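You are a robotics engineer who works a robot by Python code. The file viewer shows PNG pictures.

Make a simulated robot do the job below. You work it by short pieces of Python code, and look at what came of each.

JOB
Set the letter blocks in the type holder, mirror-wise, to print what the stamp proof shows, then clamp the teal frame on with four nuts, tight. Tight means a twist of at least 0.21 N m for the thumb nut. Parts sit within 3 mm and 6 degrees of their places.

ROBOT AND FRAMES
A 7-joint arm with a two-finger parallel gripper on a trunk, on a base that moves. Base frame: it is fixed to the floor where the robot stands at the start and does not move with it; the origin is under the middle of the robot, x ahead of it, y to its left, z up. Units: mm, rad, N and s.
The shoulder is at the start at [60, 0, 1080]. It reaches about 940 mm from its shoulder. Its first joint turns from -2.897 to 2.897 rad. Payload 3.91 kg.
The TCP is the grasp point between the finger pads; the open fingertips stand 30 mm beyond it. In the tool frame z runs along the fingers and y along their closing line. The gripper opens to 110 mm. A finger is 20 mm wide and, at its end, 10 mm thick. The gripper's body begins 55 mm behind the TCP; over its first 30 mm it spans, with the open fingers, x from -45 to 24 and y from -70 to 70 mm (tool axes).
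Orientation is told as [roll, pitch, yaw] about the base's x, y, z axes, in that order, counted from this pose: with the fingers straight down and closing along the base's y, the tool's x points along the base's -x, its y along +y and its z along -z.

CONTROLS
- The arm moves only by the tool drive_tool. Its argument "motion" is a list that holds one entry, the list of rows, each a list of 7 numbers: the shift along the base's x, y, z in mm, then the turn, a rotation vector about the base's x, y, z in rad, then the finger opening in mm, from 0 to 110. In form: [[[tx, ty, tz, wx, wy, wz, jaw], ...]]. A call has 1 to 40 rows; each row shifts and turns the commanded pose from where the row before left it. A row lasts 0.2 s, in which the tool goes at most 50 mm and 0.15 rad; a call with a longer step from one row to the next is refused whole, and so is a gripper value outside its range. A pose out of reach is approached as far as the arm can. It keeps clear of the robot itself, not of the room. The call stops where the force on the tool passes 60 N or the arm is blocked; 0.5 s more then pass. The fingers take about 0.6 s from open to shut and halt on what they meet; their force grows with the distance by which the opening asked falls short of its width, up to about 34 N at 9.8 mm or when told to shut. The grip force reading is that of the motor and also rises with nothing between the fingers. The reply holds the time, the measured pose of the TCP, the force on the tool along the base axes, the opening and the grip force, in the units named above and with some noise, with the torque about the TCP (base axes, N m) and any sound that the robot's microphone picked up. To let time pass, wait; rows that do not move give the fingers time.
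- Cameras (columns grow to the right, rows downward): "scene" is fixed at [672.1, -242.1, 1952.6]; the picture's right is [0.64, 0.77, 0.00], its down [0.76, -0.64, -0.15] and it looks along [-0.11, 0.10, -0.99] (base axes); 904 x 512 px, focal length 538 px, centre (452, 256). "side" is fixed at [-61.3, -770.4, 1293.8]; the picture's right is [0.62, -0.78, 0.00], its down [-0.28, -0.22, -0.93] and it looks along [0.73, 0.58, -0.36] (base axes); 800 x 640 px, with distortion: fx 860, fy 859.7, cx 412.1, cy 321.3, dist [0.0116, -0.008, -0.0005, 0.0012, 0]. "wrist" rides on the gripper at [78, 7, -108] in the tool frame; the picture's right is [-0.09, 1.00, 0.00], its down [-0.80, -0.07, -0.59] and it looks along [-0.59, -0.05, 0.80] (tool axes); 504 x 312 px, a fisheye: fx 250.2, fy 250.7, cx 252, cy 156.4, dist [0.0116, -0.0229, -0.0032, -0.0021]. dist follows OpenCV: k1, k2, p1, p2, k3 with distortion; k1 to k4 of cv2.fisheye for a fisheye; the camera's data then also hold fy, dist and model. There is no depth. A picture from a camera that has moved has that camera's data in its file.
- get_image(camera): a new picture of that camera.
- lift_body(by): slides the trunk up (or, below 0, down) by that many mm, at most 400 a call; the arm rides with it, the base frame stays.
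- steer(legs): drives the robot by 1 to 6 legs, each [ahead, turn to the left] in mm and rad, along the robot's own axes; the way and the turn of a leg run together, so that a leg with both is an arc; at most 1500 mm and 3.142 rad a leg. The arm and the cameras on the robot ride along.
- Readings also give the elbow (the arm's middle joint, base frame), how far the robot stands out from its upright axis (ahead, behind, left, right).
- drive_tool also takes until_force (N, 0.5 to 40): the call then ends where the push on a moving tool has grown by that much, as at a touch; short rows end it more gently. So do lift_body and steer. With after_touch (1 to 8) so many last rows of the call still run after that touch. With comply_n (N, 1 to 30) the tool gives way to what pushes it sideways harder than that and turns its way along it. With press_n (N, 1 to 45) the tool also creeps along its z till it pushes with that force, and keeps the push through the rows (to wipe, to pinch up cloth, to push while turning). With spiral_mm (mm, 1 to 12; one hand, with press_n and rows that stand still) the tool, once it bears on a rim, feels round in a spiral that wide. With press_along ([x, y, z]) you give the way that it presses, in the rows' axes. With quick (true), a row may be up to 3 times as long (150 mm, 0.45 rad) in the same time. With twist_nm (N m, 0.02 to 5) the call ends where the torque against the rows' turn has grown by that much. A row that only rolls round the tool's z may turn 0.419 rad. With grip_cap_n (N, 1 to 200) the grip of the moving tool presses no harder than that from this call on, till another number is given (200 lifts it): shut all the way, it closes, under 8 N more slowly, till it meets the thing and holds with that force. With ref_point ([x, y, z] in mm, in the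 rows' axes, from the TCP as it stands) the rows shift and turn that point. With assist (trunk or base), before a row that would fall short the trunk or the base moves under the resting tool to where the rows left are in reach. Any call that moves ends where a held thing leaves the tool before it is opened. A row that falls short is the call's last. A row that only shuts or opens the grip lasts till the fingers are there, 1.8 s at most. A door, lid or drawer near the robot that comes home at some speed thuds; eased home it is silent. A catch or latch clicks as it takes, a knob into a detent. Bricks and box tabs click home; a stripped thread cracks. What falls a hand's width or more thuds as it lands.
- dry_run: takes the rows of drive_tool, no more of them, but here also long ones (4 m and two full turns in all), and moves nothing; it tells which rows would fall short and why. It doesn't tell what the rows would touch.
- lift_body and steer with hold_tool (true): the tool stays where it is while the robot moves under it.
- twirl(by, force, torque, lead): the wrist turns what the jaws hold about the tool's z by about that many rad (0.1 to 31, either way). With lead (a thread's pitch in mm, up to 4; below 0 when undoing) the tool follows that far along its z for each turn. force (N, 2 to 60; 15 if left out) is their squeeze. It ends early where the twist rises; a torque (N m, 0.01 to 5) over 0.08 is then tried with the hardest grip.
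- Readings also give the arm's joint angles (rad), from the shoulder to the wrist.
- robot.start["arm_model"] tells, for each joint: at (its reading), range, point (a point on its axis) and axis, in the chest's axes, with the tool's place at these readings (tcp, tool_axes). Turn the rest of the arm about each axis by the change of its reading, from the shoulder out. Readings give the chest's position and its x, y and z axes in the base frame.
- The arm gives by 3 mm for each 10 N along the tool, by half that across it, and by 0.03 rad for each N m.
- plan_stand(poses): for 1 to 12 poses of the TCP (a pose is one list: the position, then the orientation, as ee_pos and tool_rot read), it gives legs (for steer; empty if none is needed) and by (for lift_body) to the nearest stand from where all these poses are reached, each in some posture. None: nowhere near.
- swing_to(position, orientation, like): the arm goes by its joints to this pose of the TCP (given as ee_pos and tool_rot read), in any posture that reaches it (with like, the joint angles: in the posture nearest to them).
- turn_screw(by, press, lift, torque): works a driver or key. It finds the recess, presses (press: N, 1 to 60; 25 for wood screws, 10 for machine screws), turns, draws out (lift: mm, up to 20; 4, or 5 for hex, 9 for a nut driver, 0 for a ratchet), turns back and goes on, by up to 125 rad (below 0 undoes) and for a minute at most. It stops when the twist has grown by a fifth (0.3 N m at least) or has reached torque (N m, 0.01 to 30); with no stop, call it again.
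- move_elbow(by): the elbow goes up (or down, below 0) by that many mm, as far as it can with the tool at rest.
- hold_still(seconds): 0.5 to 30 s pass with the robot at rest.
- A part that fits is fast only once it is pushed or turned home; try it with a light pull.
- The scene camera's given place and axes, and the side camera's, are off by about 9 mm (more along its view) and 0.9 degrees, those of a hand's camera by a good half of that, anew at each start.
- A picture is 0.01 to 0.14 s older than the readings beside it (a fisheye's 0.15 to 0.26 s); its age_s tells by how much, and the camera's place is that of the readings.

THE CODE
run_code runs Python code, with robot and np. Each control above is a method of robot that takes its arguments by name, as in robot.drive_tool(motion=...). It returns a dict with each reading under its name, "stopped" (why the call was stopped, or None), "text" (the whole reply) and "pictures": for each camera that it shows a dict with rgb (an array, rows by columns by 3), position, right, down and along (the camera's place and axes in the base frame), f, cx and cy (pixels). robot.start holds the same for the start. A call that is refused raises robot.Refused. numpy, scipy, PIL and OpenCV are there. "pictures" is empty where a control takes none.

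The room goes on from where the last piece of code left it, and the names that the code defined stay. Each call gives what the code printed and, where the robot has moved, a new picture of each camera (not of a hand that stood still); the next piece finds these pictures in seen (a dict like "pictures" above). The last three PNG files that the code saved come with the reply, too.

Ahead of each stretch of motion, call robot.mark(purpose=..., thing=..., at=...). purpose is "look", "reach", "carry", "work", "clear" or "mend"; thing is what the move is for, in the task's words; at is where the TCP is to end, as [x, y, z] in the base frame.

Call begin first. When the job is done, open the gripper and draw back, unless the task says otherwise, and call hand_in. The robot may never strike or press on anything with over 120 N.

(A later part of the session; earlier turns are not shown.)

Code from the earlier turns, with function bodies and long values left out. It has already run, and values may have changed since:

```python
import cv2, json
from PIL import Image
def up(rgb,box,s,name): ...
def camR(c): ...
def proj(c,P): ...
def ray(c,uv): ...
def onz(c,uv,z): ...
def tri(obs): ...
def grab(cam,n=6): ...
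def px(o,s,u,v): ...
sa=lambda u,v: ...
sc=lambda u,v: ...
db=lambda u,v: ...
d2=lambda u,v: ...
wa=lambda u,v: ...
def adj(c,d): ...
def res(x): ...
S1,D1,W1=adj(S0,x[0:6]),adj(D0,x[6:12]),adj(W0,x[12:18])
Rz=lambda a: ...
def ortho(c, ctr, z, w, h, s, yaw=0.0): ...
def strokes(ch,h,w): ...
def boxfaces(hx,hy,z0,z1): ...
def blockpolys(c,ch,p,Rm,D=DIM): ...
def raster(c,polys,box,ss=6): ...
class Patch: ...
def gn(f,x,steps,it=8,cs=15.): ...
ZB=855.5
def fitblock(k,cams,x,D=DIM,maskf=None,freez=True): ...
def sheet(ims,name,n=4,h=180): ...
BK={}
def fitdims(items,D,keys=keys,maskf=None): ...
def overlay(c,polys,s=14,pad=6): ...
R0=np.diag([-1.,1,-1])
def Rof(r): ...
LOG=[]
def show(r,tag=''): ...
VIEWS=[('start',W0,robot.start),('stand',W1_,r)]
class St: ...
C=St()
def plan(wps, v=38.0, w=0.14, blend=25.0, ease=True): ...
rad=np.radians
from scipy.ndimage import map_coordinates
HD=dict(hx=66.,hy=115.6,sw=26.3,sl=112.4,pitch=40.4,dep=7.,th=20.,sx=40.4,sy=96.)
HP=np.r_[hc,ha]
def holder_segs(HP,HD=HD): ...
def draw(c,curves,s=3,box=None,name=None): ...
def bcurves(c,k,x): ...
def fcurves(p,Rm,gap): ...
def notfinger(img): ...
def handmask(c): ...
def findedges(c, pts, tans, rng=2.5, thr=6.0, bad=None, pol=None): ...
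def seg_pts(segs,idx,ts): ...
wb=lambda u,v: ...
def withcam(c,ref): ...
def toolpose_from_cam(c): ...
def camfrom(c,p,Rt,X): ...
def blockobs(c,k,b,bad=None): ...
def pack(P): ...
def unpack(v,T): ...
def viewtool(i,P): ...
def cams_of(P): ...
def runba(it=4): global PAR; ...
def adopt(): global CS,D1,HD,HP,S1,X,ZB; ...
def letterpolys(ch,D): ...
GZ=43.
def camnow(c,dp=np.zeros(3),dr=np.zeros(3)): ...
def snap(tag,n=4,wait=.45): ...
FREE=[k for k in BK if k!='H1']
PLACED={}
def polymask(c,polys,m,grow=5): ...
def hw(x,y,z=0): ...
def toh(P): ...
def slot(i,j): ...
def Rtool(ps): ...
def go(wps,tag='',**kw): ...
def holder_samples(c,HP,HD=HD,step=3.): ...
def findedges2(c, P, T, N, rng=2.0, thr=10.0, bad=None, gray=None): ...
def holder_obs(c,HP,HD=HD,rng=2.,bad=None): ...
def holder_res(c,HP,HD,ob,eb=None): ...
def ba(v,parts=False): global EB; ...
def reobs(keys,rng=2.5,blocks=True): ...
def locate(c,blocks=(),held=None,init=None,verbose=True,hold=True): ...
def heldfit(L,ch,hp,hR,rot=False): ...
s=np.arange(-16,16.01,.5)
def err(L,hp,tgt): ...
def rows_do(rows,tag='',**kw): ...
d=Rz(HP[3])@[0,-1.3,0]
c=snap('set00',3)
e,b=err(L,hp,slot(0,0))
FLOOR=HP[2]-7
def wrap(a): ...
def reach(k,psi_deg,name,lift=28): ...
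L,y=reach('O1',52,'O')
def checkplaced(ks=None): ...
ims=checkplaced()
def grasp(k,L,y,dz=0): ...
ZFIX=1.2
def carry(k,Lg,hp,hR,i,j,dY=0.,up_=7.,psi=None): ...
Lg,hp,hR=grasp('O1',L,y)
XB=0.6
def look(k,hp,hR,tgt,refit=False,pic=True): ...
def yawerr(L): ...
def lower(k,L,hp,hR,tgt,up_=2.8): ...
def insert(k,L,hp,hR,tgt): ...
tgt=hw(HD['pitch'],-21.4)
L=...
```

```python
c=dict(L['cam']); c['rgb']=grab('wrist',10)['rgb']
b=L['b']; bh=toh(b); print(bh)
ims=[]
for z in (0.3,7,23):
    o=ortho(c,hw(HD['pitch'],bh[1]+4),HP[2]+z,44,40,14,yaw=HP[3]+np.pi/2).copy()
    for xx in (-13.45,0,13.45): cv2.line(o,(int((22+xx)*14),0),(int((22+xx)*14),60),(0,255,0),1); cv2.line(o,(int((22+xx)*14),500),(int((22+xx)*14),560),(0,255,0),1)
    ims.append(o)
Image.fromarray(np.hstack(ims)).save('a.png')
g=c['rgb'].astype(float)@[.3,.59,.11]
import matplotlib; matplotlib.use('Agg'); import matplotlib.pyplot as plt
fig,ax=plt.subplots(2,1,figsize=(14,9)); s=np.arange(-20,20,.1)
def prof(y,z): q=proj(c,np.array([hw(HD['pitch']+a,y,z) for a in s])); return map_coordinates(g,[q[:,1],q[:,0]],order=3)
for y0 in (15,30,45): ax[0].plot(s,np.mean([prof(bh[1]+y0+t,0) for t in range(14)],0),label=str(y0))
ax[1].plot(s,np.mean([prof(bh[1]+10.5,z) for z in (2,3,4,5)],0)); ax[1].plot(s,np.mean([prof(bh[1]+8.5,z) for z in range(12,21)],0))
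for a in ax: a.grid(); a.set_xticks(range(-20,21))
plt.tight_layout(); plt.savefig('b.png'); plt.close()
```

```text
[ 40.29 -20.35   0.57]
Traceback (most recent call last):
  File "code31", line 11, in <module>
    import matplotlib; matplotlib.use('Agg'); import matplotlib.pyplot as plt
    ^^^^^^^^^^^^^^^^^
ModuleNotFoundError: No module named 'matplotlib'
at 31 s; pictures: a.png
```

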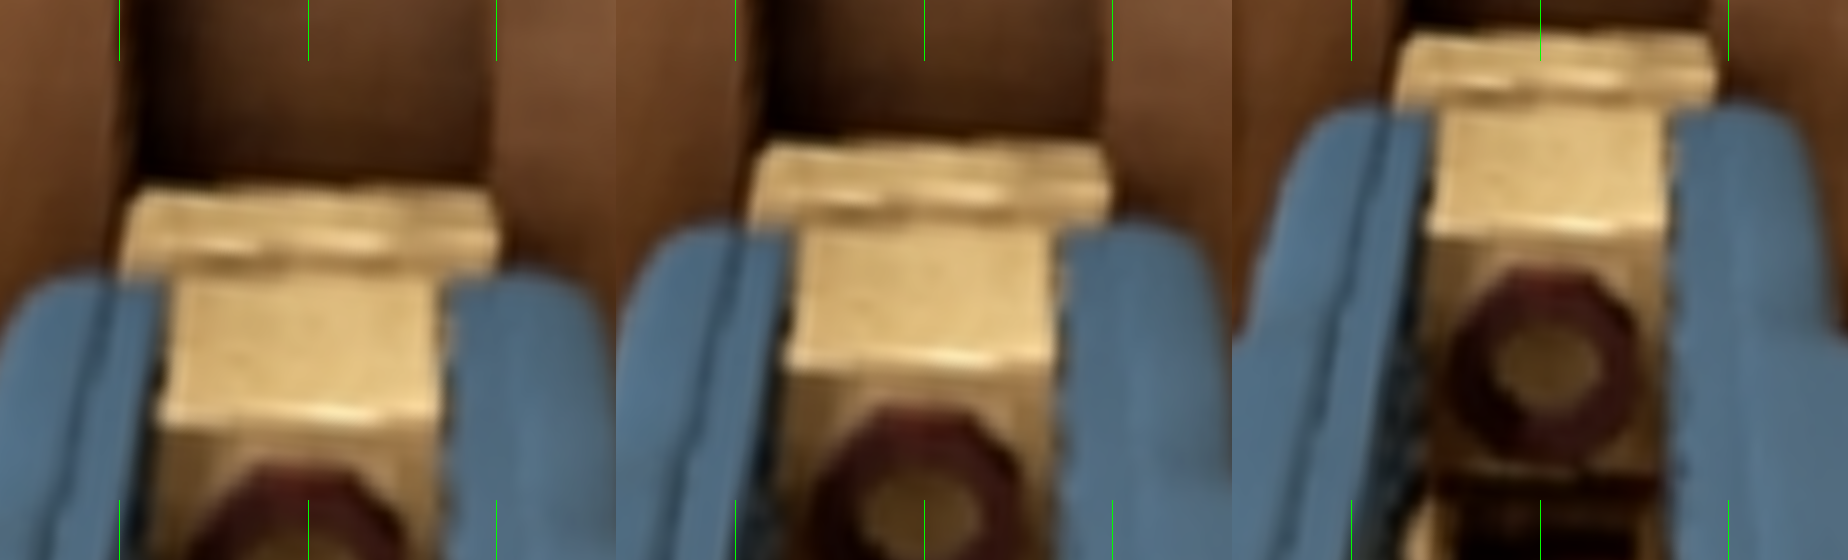

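```python
ZFIX=0.6; hp[2]+=.55
def slidein(k,L,hp,hR,tgt,Yend,s=None):
    e=toh(L['p']+L['R']@hp)-toh(tgt); s=s or (1 if e[0]>=0 else -1); dY=Yend-toh(tgt)[1]
    W_=[(s*1.1,0,.7),(s*.55,0,-.6),(0,0,-1.3),(-s*.7,0,-2.),(-s*.4,dY*.4,-3.8),(0,dY,-5.8),(0,dY,-7.5)]
    if e[2]<.9: W_=W_[1:]; W_[0]=(min(abs(e[0]),.55)*s,0,-.6)
    P=np.vstack([e,W_]); d=np.diff(P,axis=0)@Rz(HP[3]).T
    r=rows_do([[*q,0,0,0,12] for q in d]+[[0,0,0,0,0,0,12]],'in'+k,until_force=13)
    return look(k,hp,hR,hw(toh(tgt)[0],Yend))
L=slidein('O1',L,hp,hR,tgt,-22.3)
```

```text
inO1 t 32.9 pos [604.8, -217.9, 921.1] rot [ -0.17   0.06 -99.81] F [0.5, -0.7, 1.0] T [0.0, 0.0, -0.01] gap 17.1 grip 15.9 stop None
    ["joints allow a turn about the tool's z of: [2.618, -5.411]"]
  loc [ 605.98 -218.67  921.16] [ -0.29  -0.1  -99.72] d [ 0.66 -0.52  0.4   0.04  0.16  0.04] n 176 ['T2', 'E2', 'E3'] rms 0.4
  block-slot (across, along, up) [ 0.19 -0.06 -6.53] yaw 0.04
at 33 s; pictures: scene, wrist, side, a.png
```

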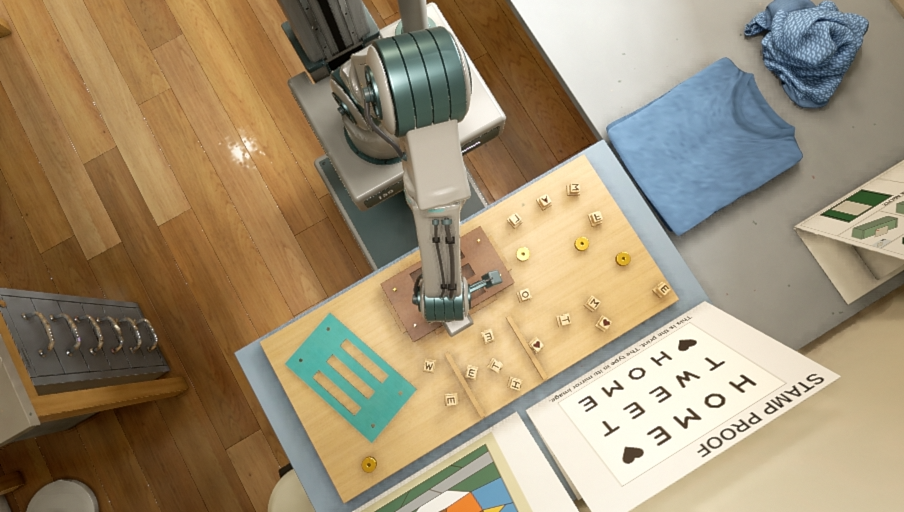

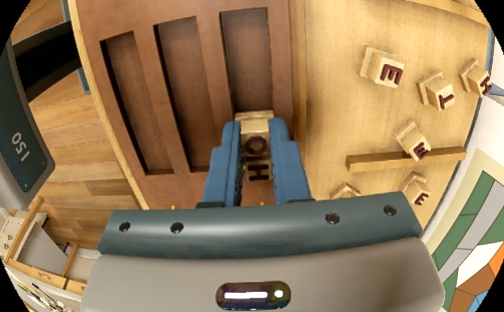

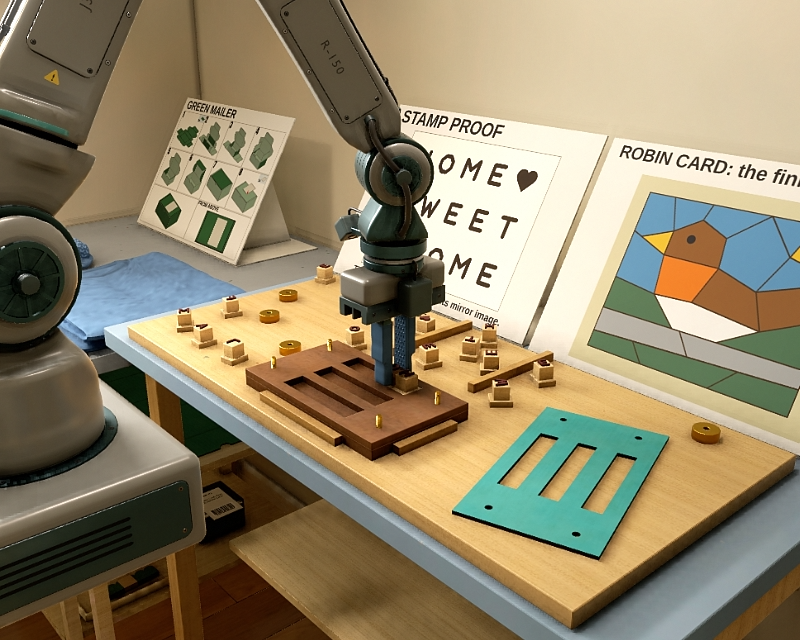

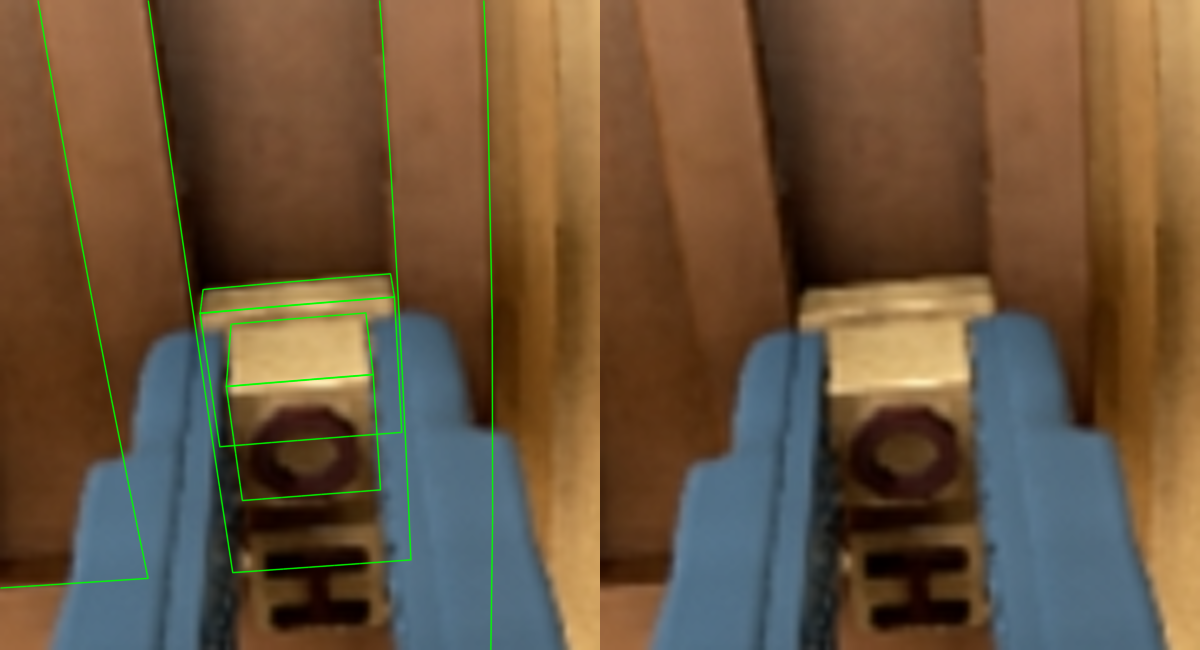

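```python
NAME={'V':'heart'}
def release(k,L):
    assert L['err'][2]<-5.6, 'not down'
    PLACED[k]=np.r_[L['b'][:2],FLOOR,HP[3]]
    robot.mark(purpose='clear',thing='letter block '+NAME.get(k[0],k[0]),at=[float(a) for a in L['p']+[0,0,28]])
    C.p=L['p'].copy(); C.yaw=L['yaw']; rows_do([[0,0,0,0,0,0,26]],'open')
def show(r,tag=''):
    LOG.append((tag,{k:v for k,v in r.items() if k!='pictures'}))
    print(tag,'t',r['clock'],'pos',r['ee_pos'],'rot',np.round(np.degrees(r['tool_rot']),1),'F',r['contact_force'],'gap',r['finger_gap'],'grip',r['grip_force'],'STOP '+r['stopped'] if r['stopped'] else '')
    ex=[l for l in r['text'].split('\n') if l.split(':')[0] not in ('clock','ee_pos','tool_rot','contact_force','ft_torque','finger_gap','grip_force','joint angles','elbow','trunk travel left (down, up)','robot x, y, heading','stands out','chest position','chest axes','mean force',"joints allow a turn about the tool's z of") and l!=r['stopped']]
    if ex: print('   ',ex)
def go(wps,tag='',**kw):
    pk={k:kw.pop(k) for k in ('v','w','blend','ease') if k in kw}
    rows,end=plan(wps,**pk); assert len(rows)<=40
    r=rows_do(rows,tag,**kw); C.p=end[:3].copy(); C.yaw=end[3]
    if r['stopped']: C.p=np.array(r['ee_pos'],float); C.yaw=r['tool_rot'][2]
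    return r
def carry(k,Lg,hp,hR,i,Y,psi,up_=8.,dX=0.):
    ps=rad(psi)+wrap(HP[3]-np.arctan2((R0@hR)[1,0],(R0@hR)[0,0])-rad(psi))
    if abs(ps-rad(psi))>1:
        assert k[0] in 'HO'; hR[:]=hR@Rz(np.pi); ps=rad(psi)+wrap(ps+np.pi-rad(psi))
    tgt=hw((1-i)*HD['pitch'],Y); tg=tgt+[0,0,up_]-Rtool(ps)@hp
    robot.mark(purpose='carry',thing='letter block '+NAME.get(k[0],k[0]),at=[float(a) for a in tg-[0,0,up_+7]])
    C.p=Lg['p'].copy(); C.yaw=Lg['yaw']; zt=HP[2]+32+hp[2]
    rows,end=plan([((*C.p[:2],zt),C.yaw,12),((*tg[:2],zt),ps,12),(tg+[0,0,7],ps,12)],v=34,blend=12)
    rows+=[[0,0,-3,0,0,0,12],[0,0,-2,0,0,0,12],[0,0,-2,0,0,0,12]]
    r=rows_do(rows,'over'+k); assert not r['stopped']
    return look(k,hp,hR,tgt,refit=True)
def setblock(k,L,y,i,Yend,psi,dz=1.5,side=1,gap=1.):
    # side: +1 if the free side of the slot is toward +Y
    Lg,hp,hR=grasp(k,L,y,dz); assert 15.5<C.r['finger_gap']<18.5
    G.hp,G.hR=hp,hR
    L=carry(k,Lg,hp,hR,i,Yend+side*3.5,psi)
    tgt=hw((1-i)*HD['pitch'],Yend+side*gap); G.tgt=tgt
    L=lower(k,L,hp,hR,tgt); G.L=L
    assert abs(L['err'][0])<2.2 and abs(L['err'][1])<2.2 and L['err'][2]>0
    L=slidein(k,L,hp,hR,tgt,Yend); G.L=L
    return L
G=St()
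print('rail',tri([(D1,px((450,310),12,283,900)),(D1,px((450,310),12,283,900)+1e-3)])[0] if False else '')
p=onz(D1,px((450,310),12,283,996),ZB)[0]; d=ray(D1,px((450,310),12,283,899))[0]; t=np.linalg.norm(p[:2]-D1['position'][:2])/np.linalg.norm(d[:2]); print('rail height',(D1['position']+t*d)[2]-ZB)
release('O1',L)
L,y=reach('M2',8,'M'); ims=checkplaced()
```

```text
rail 
rail height 10.088128834262989
open t 33.5 pos [605.8, -219.0, 920.5] rot [ -0.2   0.1 -99.8] F [0.0, 0.6, -0.1] gap 25.9 grip 0.0 
hoverM2 t 37.3 pos [785.2, 2.8, 935.4] rot [ 0.  -0.1  8.1] F [-0.2, -0.9, 0.5] gap 34.7 grip 0.1 
  loc [784.45   3.21 935.36] [ 0.06 -0.2   8.07] d [-2.33 -0.79 -0.41  0.04  0.01  0.01] n 0 ['M2', 'T1'] rms 0.35
  fit M2 [784.42   2.49 868.75 101.52] 16.2 vs [784.41   2.64 868.75  98.02]
H1 [ 40.38 -44.65  -6.81] -0.3 18.4 thought [ 40.2 -44.5  -7. ]
O1 [ 40.42 -22.47  -6.55] 3.0 25.3 thought [ 40.06 -22.36  -7.  ]
at 37 s; pictures: scene, wrist, side, a.png
```

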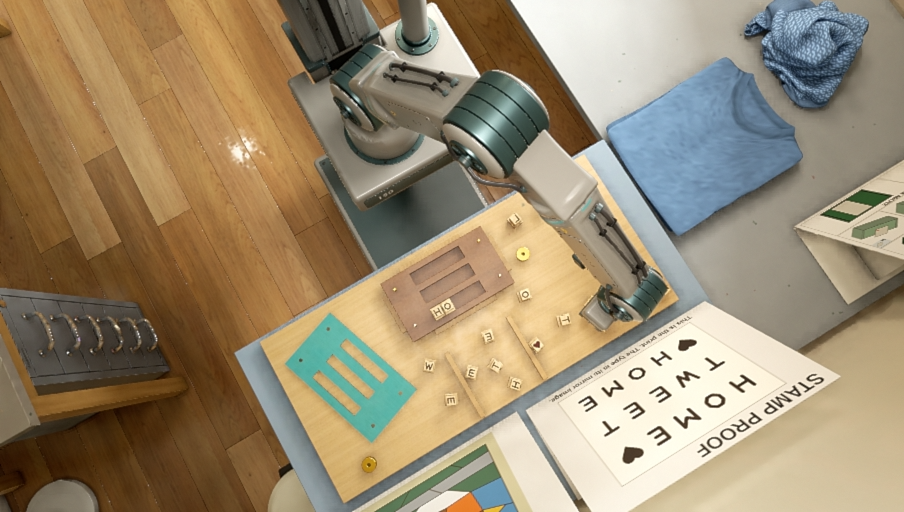

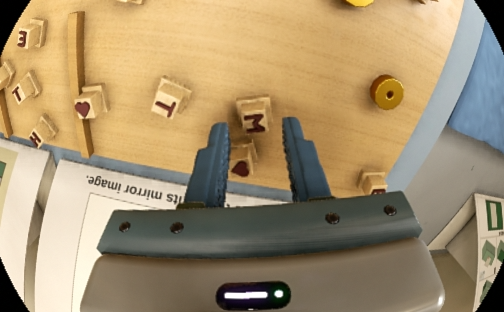

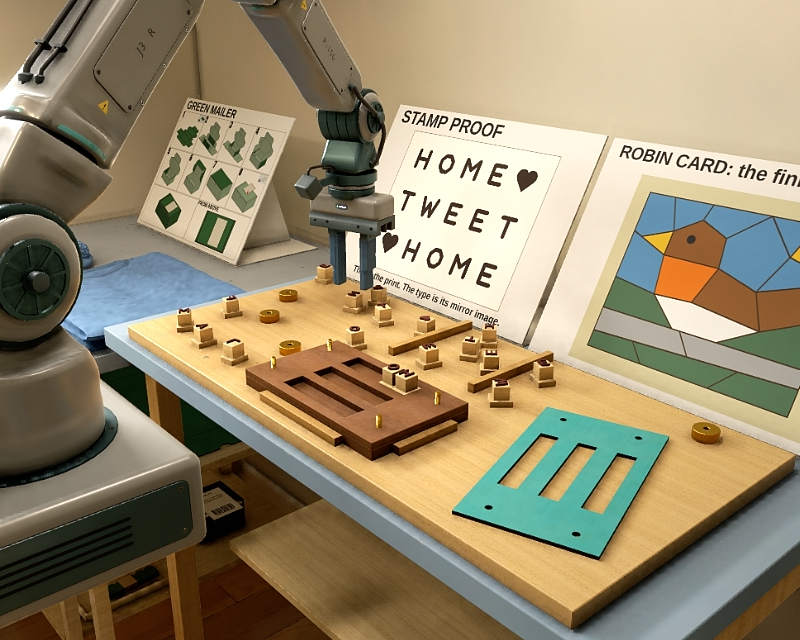

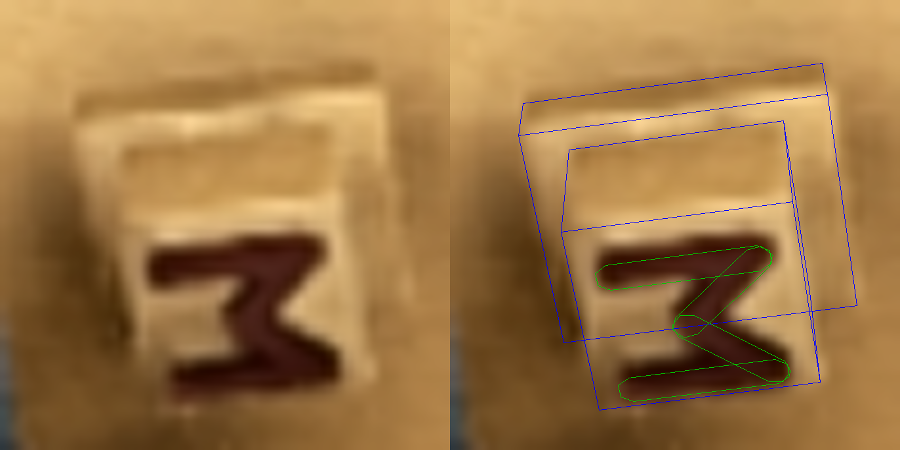

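```python
L=setblock('M2',L,y,0,-0.3,-100,dz=1.)
```

```text
downM2 t 38.4 pos [785.4, 2.6, 911.3] rot [0.  0.1 9.9] F [1.0, -0.6, 1.2] gap 34.7 grip 0.0 
grip t 39.0 pos [785.4, 2.8, 911.2] rot [0.  0.1 9.9] F [0.1, -0.3, 0.6] gap 17.2 grip 16.3 
  loc [785.12   2.5  910.53] [ 0.05 -0.16  9.91] d [-1.3  -0.79 -0.58  0.05  0.   -0.  ] n 0 ['T1'] rms 0.1
  in hand [-0.1   0.39 41.18] 15.1
overM2 t 43.2 pos [610.5, -194.0, 941.1] rot [   0.1   -0.1 -100. ] F [-0.3, -0.4, 1.3] gap 17.2 grip 16.2 
  loc [ 608.9  -194.21  942.73] [ -0.05  -0.24 -99.92] d [-0.73  0.34  1.91  0.01  0.06  0.07] n 157 ['T2', 'E2', 'E3'] rms 0.26
  in hand [ 0.17 -0.53] 17.6
  block-slot (across, along, up) [-1.05 -1.03 13.45] yaw -0.16
rimM2 t 44.2 pos [611.3, -193.5, 928.8] rot [  0.1  -0.1 -99.9] F [0.0, 0.1, 0.2] gap 17.2 grip 15.9 
  loc [ 610.03 -193.73  932.41] [ -0.07  -0.15 -99.88] d [-0.01 -0.16  1.58  0.04  0.13  0.02] n 151 ['T2', 'E2', 'E3'] rms 0.3
  block-slot (across, along, up) [-0.04  2.19  3.13] yaw -0.13
inM2 t 46.5 pos [610.8, -196.3, 923.1] rot [  0.1  -0.1 -99.9] F [0.0, 0.4, 0.9] gap 17.2 grip 16.0 STOP stopped in row 8: the force on the tool changed by as much as was asked; the commanded pose now lies on the row's line, as far along as the tool got
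  loc [ 609.61 -195.21  923.3 ] [ -0.04  -0.23 -99.96] d [ 0.03  1.15 -0.47  0.14  0.11  0.06] n 154 ['T2', 'E2', 'E3'] rms 0.26
  block-slot (across, along, up) [-0.18  1.6  -5.98] yaw -0.21
at 46 s; pictures: scene, wrist, side, a.png
```

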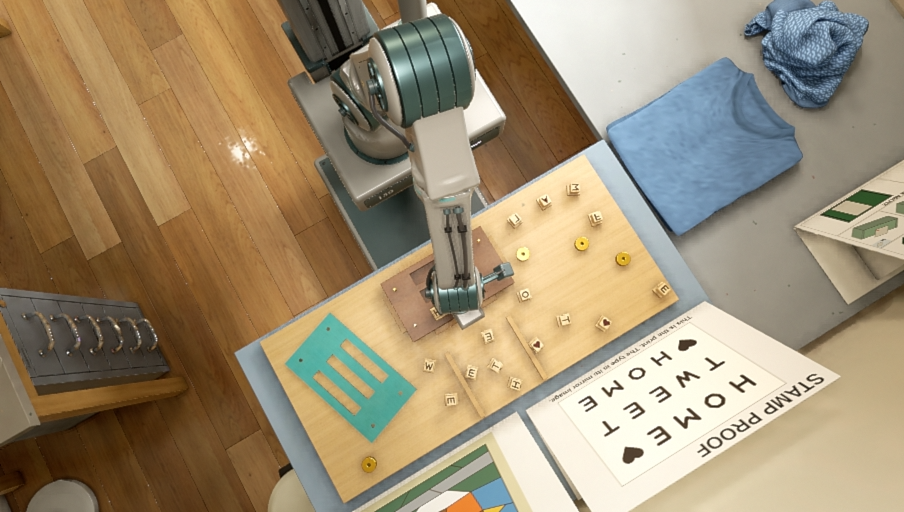

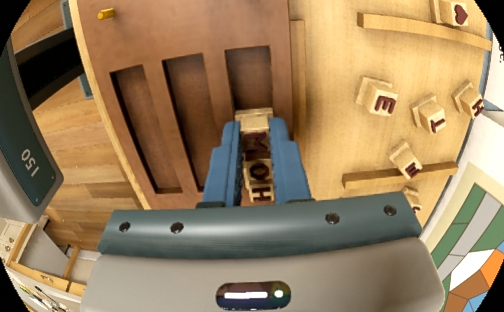

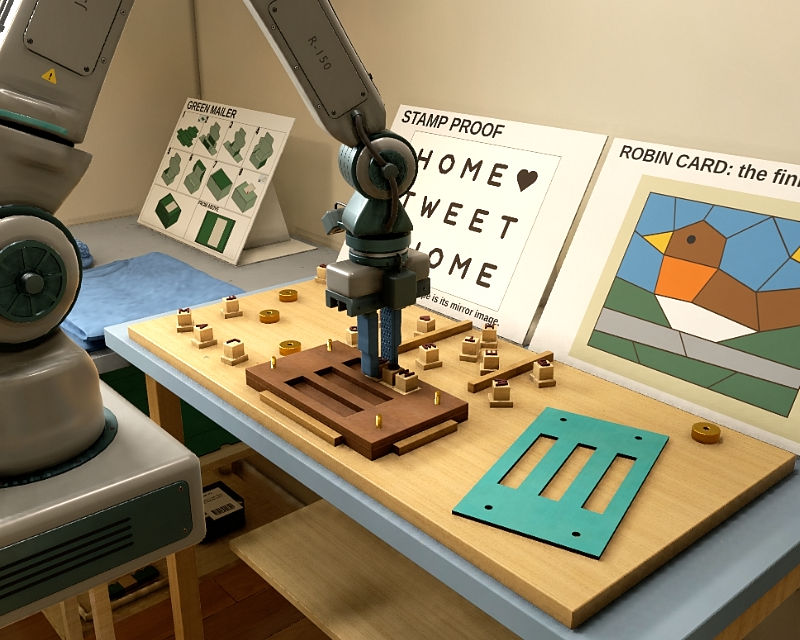

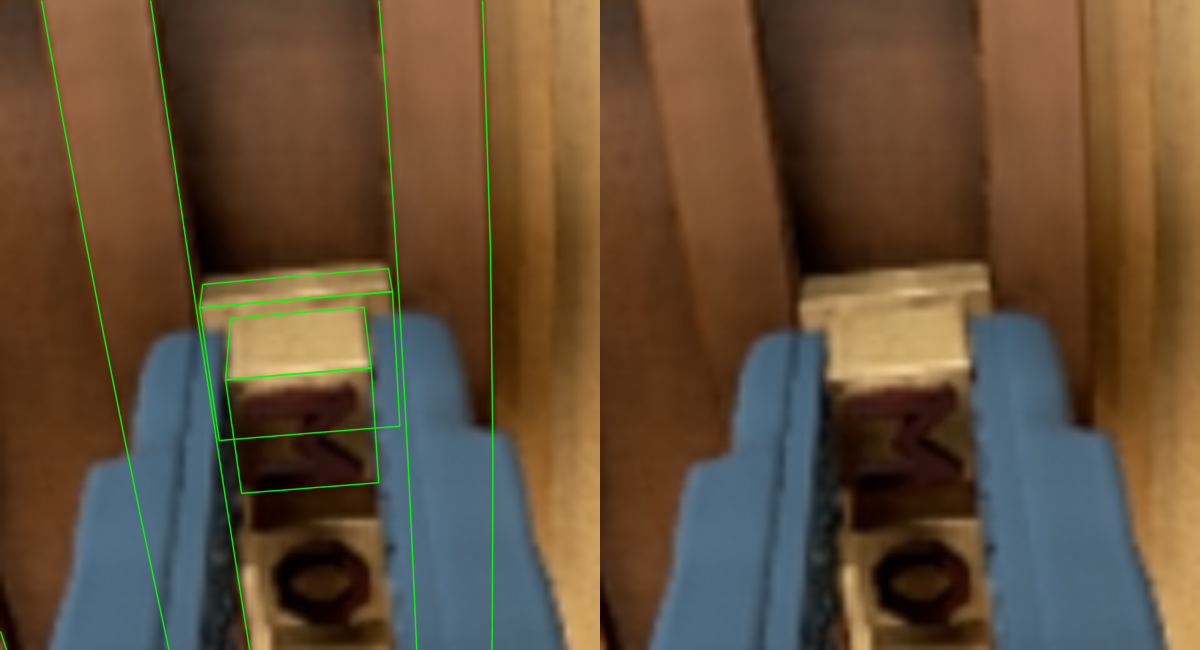

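```python
def floorfix(L,hp):
    # the sole is known to be on the floor: put that into the in-hand estimate (along the camera's ray)
    dz=L['err'][2]+7; hp[2]+=dz; hp[0]-=dz*(85.3-hp[0]-8)/(113+hp[2]-15)
def ease(k,L,hp,hR,Yend,lift=0.):
    tgt=hw(toh(L['tgt'])[0],Yend); e=toh(L['p']+L['R']@hp)-toh(tgt)
    d=Rz(HP[3])@[0,-e[1]-np.sign(e[1])*.3,0]
    rows_do([[d[0]/2,d[1]/2,lift,0,0,0,12],[d[0]/2,d[1]/2,0,0,0,0,12],[0,0,0,0,0,0,12]],'ease'+k)
    return look(k,hp,hR,tgt)
L=ease('M2',L,G.hp,G.hR,-0.4)
if abs(L['err'][1])<1:
    release('M2',L); L,y=reach('E4',-36,'E'); ims=checkplaced()
```

```text
easeM2 t 47.1 pos [609.7, -196.9, 922.0] rot [  0.1   0.1 -99.9] F [-0.5, 1.8, 2.6] gap 17.2 grip 16.2 
  loc [ 609.47 -196.88  923.02] [ -0.13  -0.05 -99.94] d [ 0.47  1.47 -1.68  0.03  0.07 -0.06] n 154 ['T2', 'E2', 'E3'] rms 0.24
  block-slot (across, along, up) [-0.1   0.16 -6.26] yaw -0.18
open t 48.1 pos [609.7, -196.8, 922.0] rot [   0.1   -0.1 -100. ] F [0.5, -0.4, 0.0] gap 25.8 grip 0.1 
hoverE4 t 50.9 pos [743.7, -327.5, 938.0] rot [  0.   -0.1 -35.2] F [0.9, 0.3, 0.1] gap 34.2 grip 0.0 
  loc [ 744.44 -326.91  938.16] [ -0.09  -0.18 -35.3 ] d [-0.67  0.59 -1.24  0.05  0.   -0.01] n 0 ['T2', 'H2', 'E3', 'E4', 'W'] rms 0.76
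  fit E4 [ 746.17 -327.84  868.75 -126.06] 14.5 vs [ 745.63 -327.48  868.75 -125.63]
H1 [ 40.43 -45.03  -6.52] -0.8 18.0 thought [ 40.2 -44.5  -7. ]
O1 [ 40.75 -22.36  -6.81] -0.5 25.8 thought [ 40.06 -22.36  -7.  ]
M2 [40.38 -0.82 -6.55] 1.4 25.1 thought [39.77 -0.24 -7.  ]
at 51 s; pictures: scene, wrist, side, a.png
```

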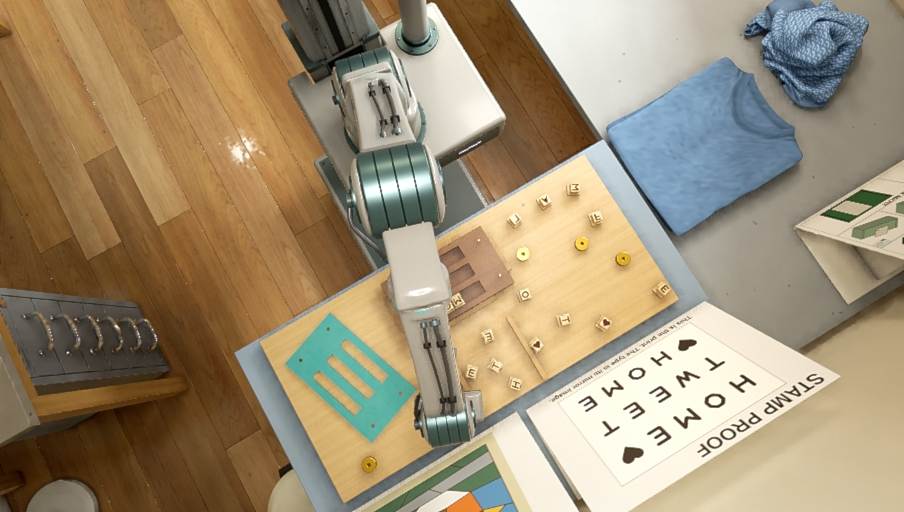

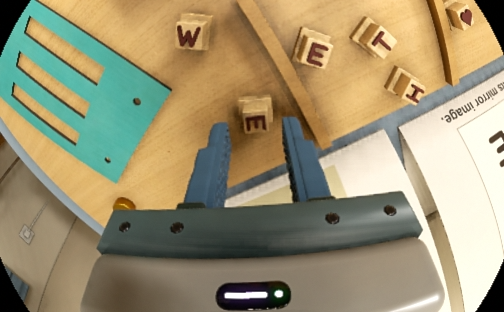

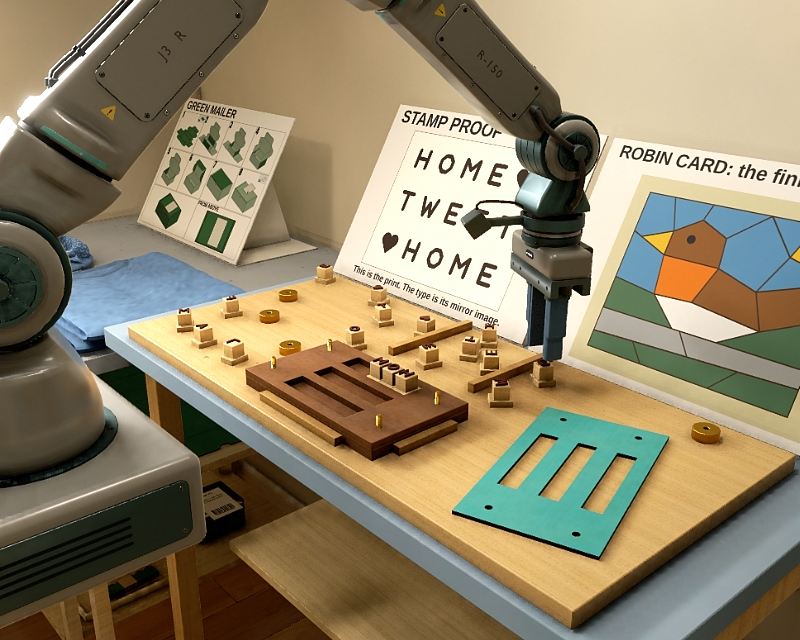

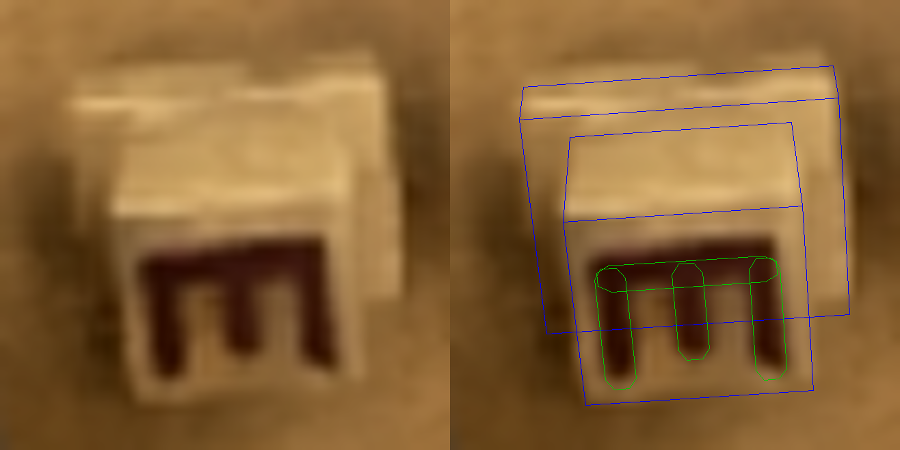

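```python
def frontedge(c,hx0,hz,BH=24.,HW=8.6,rng=4):
    # in tool frame: where the body's upper front edge lies
    ct=camfrom(c,np.zeros(3),np.eye(3),X); ys=np.arange(-6,6.1,1.)
    P=np.c_[np.full(len(ys),hx0+HW),ys,np.full(len(ys),hz-BH)]
    j,uv,n,g=findedges2(ct,P,np.tile([0,1.,0],(len(ys),1)),np.tile([1.,0,0],(len(ys),1)),rng,thr=5)
    if len(j)<5: return None
    d=ray(ct,uv); Q_=ct['position']+d*((hz-BH-ct['position'][2])/d[:,2])[:,None]
    return np.median(Q_[:,0])-HW,np.std(Q_[:,0]),np.degrees(np.polyfit(Q_[:,1],Q_[:,0],1)[0]),np.median(g)
print([(i,v[0]) for i,v in enumerate(VIEWS)])
def lastview(tag): return [v for v in VIEWS if v[0]==tag][-1][1]
sv=dict(PLACED)
for tag,Y,hx0 in [('set00',-44.7,-2),('overO1',-22.45,.5),('overM2',-.7,.5)]:
    c=lastview(tag); Lq=locate(c,['W','E3','E4','T2','E2'],held=(np.array([hx0,0,41]),G.hR),verbose=False)
    t=Lq['R'].T@(hw(HD['pitch'],Y,-7)-Lq['p']); print(tag,t,frontedge(c,t[0],t[2]))
```

```text
[(0, 'start'), (1, 'stand'), (2, 'hoverH1'), (3, 'heldH1'), (4, 'hover00'), (5, 'rim00'), (6, 'in00'), (7, 'in00'), (8, 'set00'), (9, 'hoverO1'), (10, 'heldO1'), (11, 'overO1'), (12, 'overO1'), (13, 'overO1'), (14, 'overO1'), (15, 'hoverM2'), (16, 'heldM2'), (17, 'overM2'), (18, 'overM2'), (19, 'overM2'), (20, 'overM2'), (21, 'hoverE4')]
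set00 [-0.92  0.22 41.95] (np.float64(-1.5464083355718028), np.float64(0.24241770375411026), np.float64(0.8823751961507066), np.float64(25.90836822369697))
overO1 [ 0.69 -0.15 40.07] (np.float64(-0.2154638197218528), np.float64(0.21894696260062957), np.float64(0.4517731027315646), np.float64(47.658728025926564))
overM2 [ 0.33 -0.03 41.94] (np.float64(-1.0446619070878196), np.float64(0.7143129681973357), np.float64(4.461858388114038), np.float64(50.20513063543153))
at 51 s; pictures: none, as the robot has not moved
```

```python
def look(k,hp,hR,tgt,refit=False,pic=True):
    c=snap('over'+k,3); L=locate(c,[q for q in FREE if np.linalg.norm(BK[q][:2]-HP[:2])<230],held=(hp,hR),verbose=refit)
    if refit:
        yy,e,im,pl=heldfit(L,k[0],hp,hR); fe=frontedge(c,yy[0]+.3,hp[2],HW=7.8,rng=3.5); print('  in hand',yy,round(e,1),np.array(fe) if fe else None)
        hp[0]=.75*fe[0]+.25*(yy[0]+XB) if fe and fe[1]<.45 else (.5*fe[0]+.5*(yy[0]+XB) if fe else yy[0]+XB); hp[1]=0.
    e,b=err(L,hp,tgt); L['err']=e; L['b']=b; L['tgt']=tgt
    if pic:
        cur=[[p,q] for kk,n,p,q in holder_segs(HP) if kk!='floor']
        cur+=[np.vstack([V,V[:1]]) for l,V in blockpolys(L['cam'],'H',L['p']+L['R']@hp,L['R']@hR) if l<11]
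        Image.fromarray(np.hstack([draw(L['cam'],cur,5,(195,55,315,185)),draw(c,[],5,(195,55,315,185))])).save('b.png')
    return L
def slidein(k,L,hp,hR,tgt,Yend,s=None):
    e=toh(L['p']+L['R']@hp)-toh(tgt); s=s or (1 if e[0]>=0 else -1); dY=Yend-toh(tgt)[1]
    if dY*(dY-e[1])>0 and abs(dY-e[1])>.8: dY+=np.sign(dY)*.6
    W_=[(s*1.1,0,.7),(s*.55,0,-.6),(0,0,-1.3),(-s*.7,0,-2.),(-s*.4,dY*.5,-3.8),(0,dY,-5.6),(0,dY,-7.)]
    if e[2]<.9: W_=W_[1:]; W_[0]=(min(abs(e[0]),.55)*s,0,-.6)
    P=np.vstack([e,W_]); d=np.diff(P,axis=0)@Rz(HP[3]).T
    r=rows_do([[*q,0,0,0,12] for q in d]+[[0,0,0,0,0,0,12]],'in'+k,until_force=13)
    return look(k,hp,hR,hw(toh(tgt)[0],Yend))
def setblock(k,L,y,i,Yend,psi,dz=1.,side=1,gap=1.,bias=3.5):
    Lg,hp,hR=grasp(k,L,y,dz); assert 15.5<C.r['finger_gap']<18.5
    G.hp,G.hR=hp,hR
    L=carry(k,Lg,hp,hR,i,Yend+side*bias,psi,up_=6.)
    tgt=hw((1-i)*HD['pitch'],Yend+side*gap); G.tgt=tgt
    L=lower(k,L,hp,hR,tgt); G.L=L
    assert abs(L['err'][0])<2.6 and abs(L['err'][1])<2.6 and L['err'][2]>0
    L=slidein(k,L,hp,hR,tgt,Yend); G.L=L
    if L['err'][2]<-5.3 and (L['err'][1]*side>.9 or abs(L['err'][1])>1.4): L=ease(k,L,hp,hR,Yend); G.L=L
    return L
ZFIX=.3
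L=setblock('E4',L,y,0,21.2,80)
```

```text
downE4 t 52.1 pos [746.4, -329.4, 909.6] rot [ -0.1   0.  -35.8] F [0.3, 0.3, 0.0] gap 34.2 grip 0.2 
grip t 52.7 pos [747.9, -329.0, 910.8] rot [  0.    0.  -36.3] F [-0.8, 1.3, -1.1] gap 17.3 grip 17.6 
  loc [ 747.08 -328.8   911.17] [ -0.16  -0.25 -36.42] d [ 0.69  2.16 -0.63  0.05 -0.    0.01] n 0 ['T2', 'H2', 'E3', 'W'] rms 0.43
  in hand [ 1.04 -0.03 42.12] 13.8
overE4 t 57.2 pos [612.5, -171.3, 935.9] rot [ 0.2  0.  80.6] F [-0.6, 0.5, 0.4] gap 17.3 grip 17.1 
  loc [ 613.87 -169.97  936.67] [ 0.18 -0.14 80.54] d [-1.22  0.19  1.64  0.02 -0.02  0.06] n 173 ['T2', 'E2', 'E3'] rms 0.24
  in hand [ 1.73 -0.02] 18.0 [ 2.87  0.15 -0.11 31.7 ]
  block-slot (across, along, up) [-0.22 -1.04  6.45] yaw 0.3
rimE4 t 58.2 pos [614.3, -172.8, 932.0] rot [ 0.2  0.1 80.6] F [-1.1, -1.2, -0.2] gap 17.3 grip 17.6 
  block-slot (across, along, up) [ 0.2  -0.24  2.46] yaw 0.26
inE4 t 59.9 pos [614.3, -173.8, 923.2] rot [ 0.3  0.1 80.6] F [0.2, 0.1, -0.2] gap 17.3 grip 17.0 
  block-slot (across, along, up) [ 0.14 -0.76 -6.2 ] yaw 0.32
at 60 s; pictures: scene, wrist, side, b.png
```

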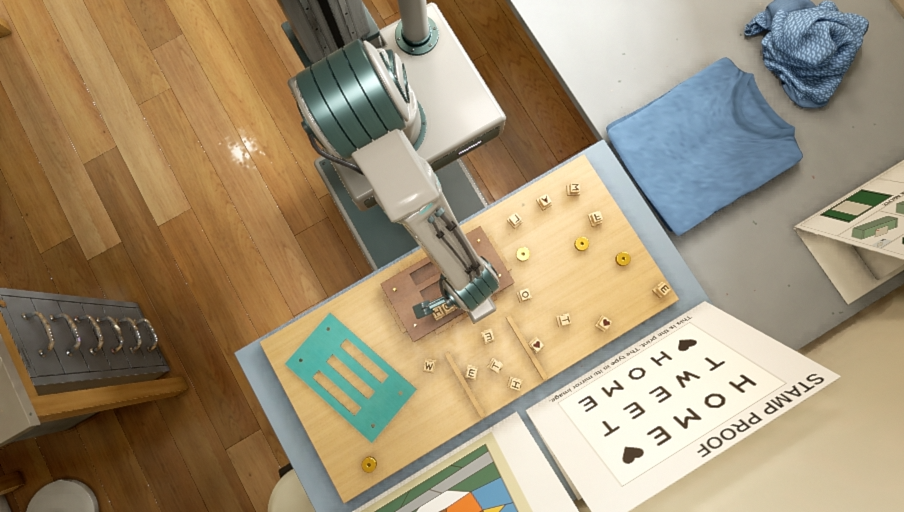

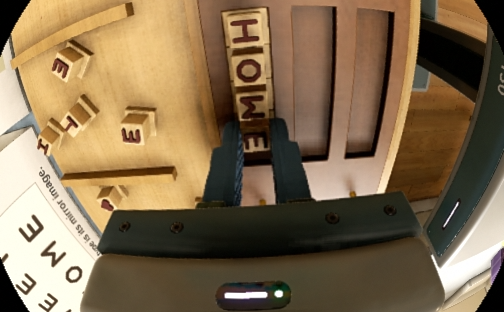

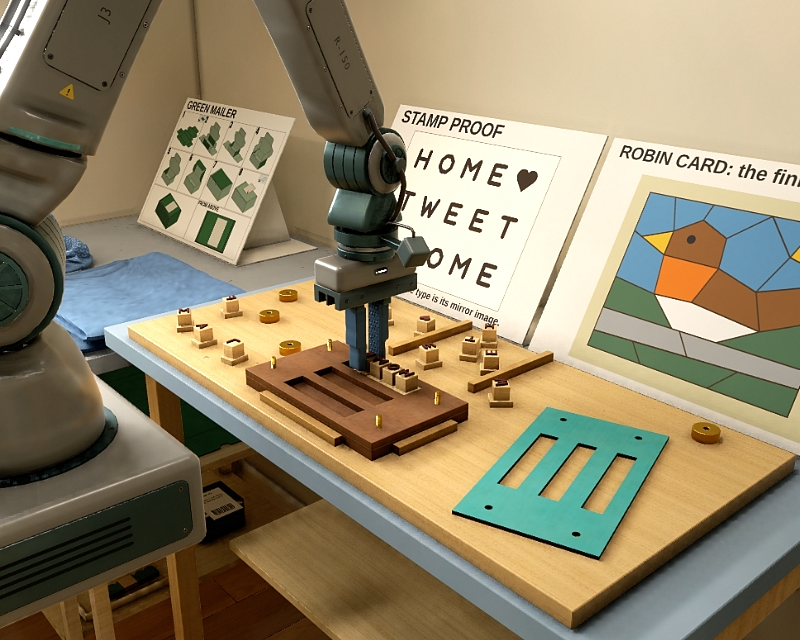

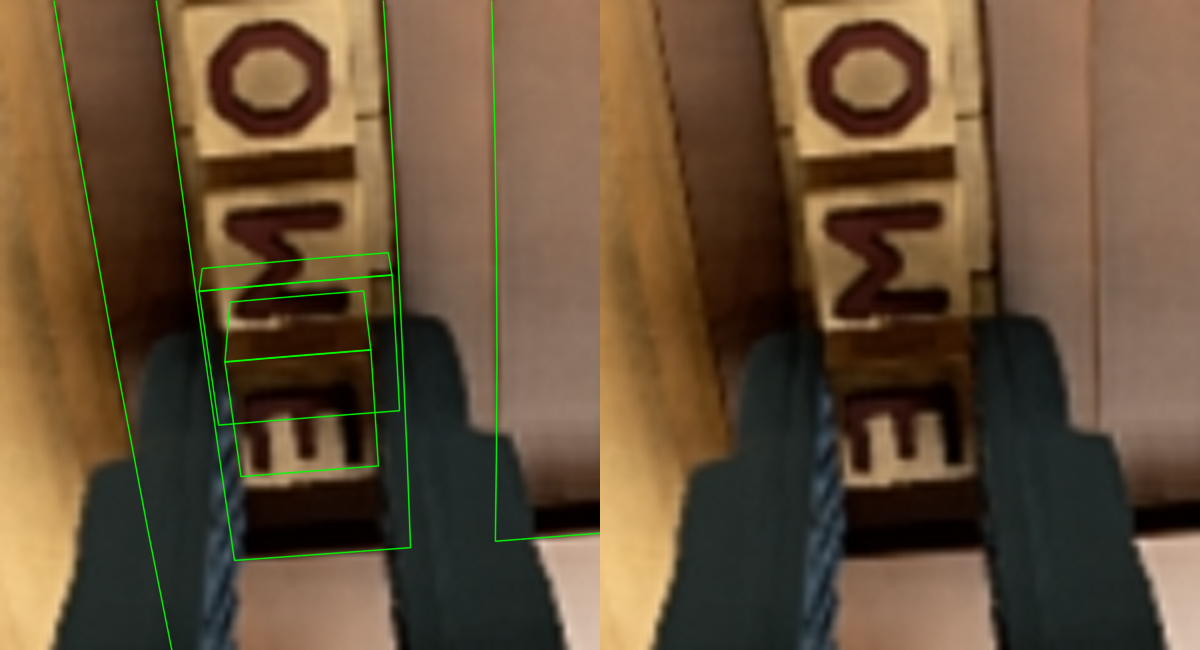

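```python
def checkplaced(ks=None,update=True):
    s=withcam(grab('scene',4),S1); d=withcam(grab('side',4),D1); out=[]
    for k in ks or PLACED:
        b=PLACED[k].copy(); b[2]=FLOOR; cams=[s,d]
        # top face and letter only, so that neighbours do not matter
        def pl(c,y): return [(l,V) for l,V in blockpolys(c,k[0],np.r_[y[:2],FLOOR+.3],Rz(HP[3])) if l>=10]
        ps=[Patch(c,pl(c,b),pad=0) for c in cams]
        y,e=gn(lambda y:np.concatenate([p.res(c,pl(c,y)) for p,c in zip(ps,cams)]),b[:2],[.3,.3])
        out.append('%s %.1f/%.1f (was %.1f) e%.0f'%(k,*toh(np.r_[y,0])[:2],toh(b[:3])[1],e))
    print('; '.join(out))
    Image.fromarray(np.hstack([ortho(s,HP[:2],FLOOR+25,150,140,4,HP[3]),cv2.resize(d['rgb'][335:425,275:435],None,fx=6.222,fy=6.222,interpolation=cv2.INTER_CUBIC)[:560]])).save('c.png')
release('E4',L); L,y=reach('V1',16,'heart'); checkplaced()
```

```text
open t 60.5 pos [614.5, -173.8, 921.4] rot [ 0.3  0.1 80.6] F [1.2, -0.1, -0.6] gap 26.3 grip 0.1 
hoverV1 t 63.3 pos [827.1, -7.8, 933.8] rot [ 0.4  0.1 16.1] F [0.1, -0.2, -0.3] gap 34.3 grip 0.0 
  loc [826.2   -8.95 932.75] [ 0.39 -0.08 16.12] d [ 0.09 -0.96 -1.1   0.05 -0.   -0.01] n 0 ['T1', 'V1'] rms 0.54
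  fit V1 [826.59  -6.94 868.75 105.36] 14.3 vs [826.62  -7.22 868.75 106.51]
H1 40.8/-44.4 (was -44.5) e18; O1 40.7/-22.5 (was -22.4) e21; M2 40.5/-0.7 (was -0.2) e19; E4 40.3/21.9 (was 20.4) e16
at 63 s; pictures: scene, wrist, side, a.png, c.png
```

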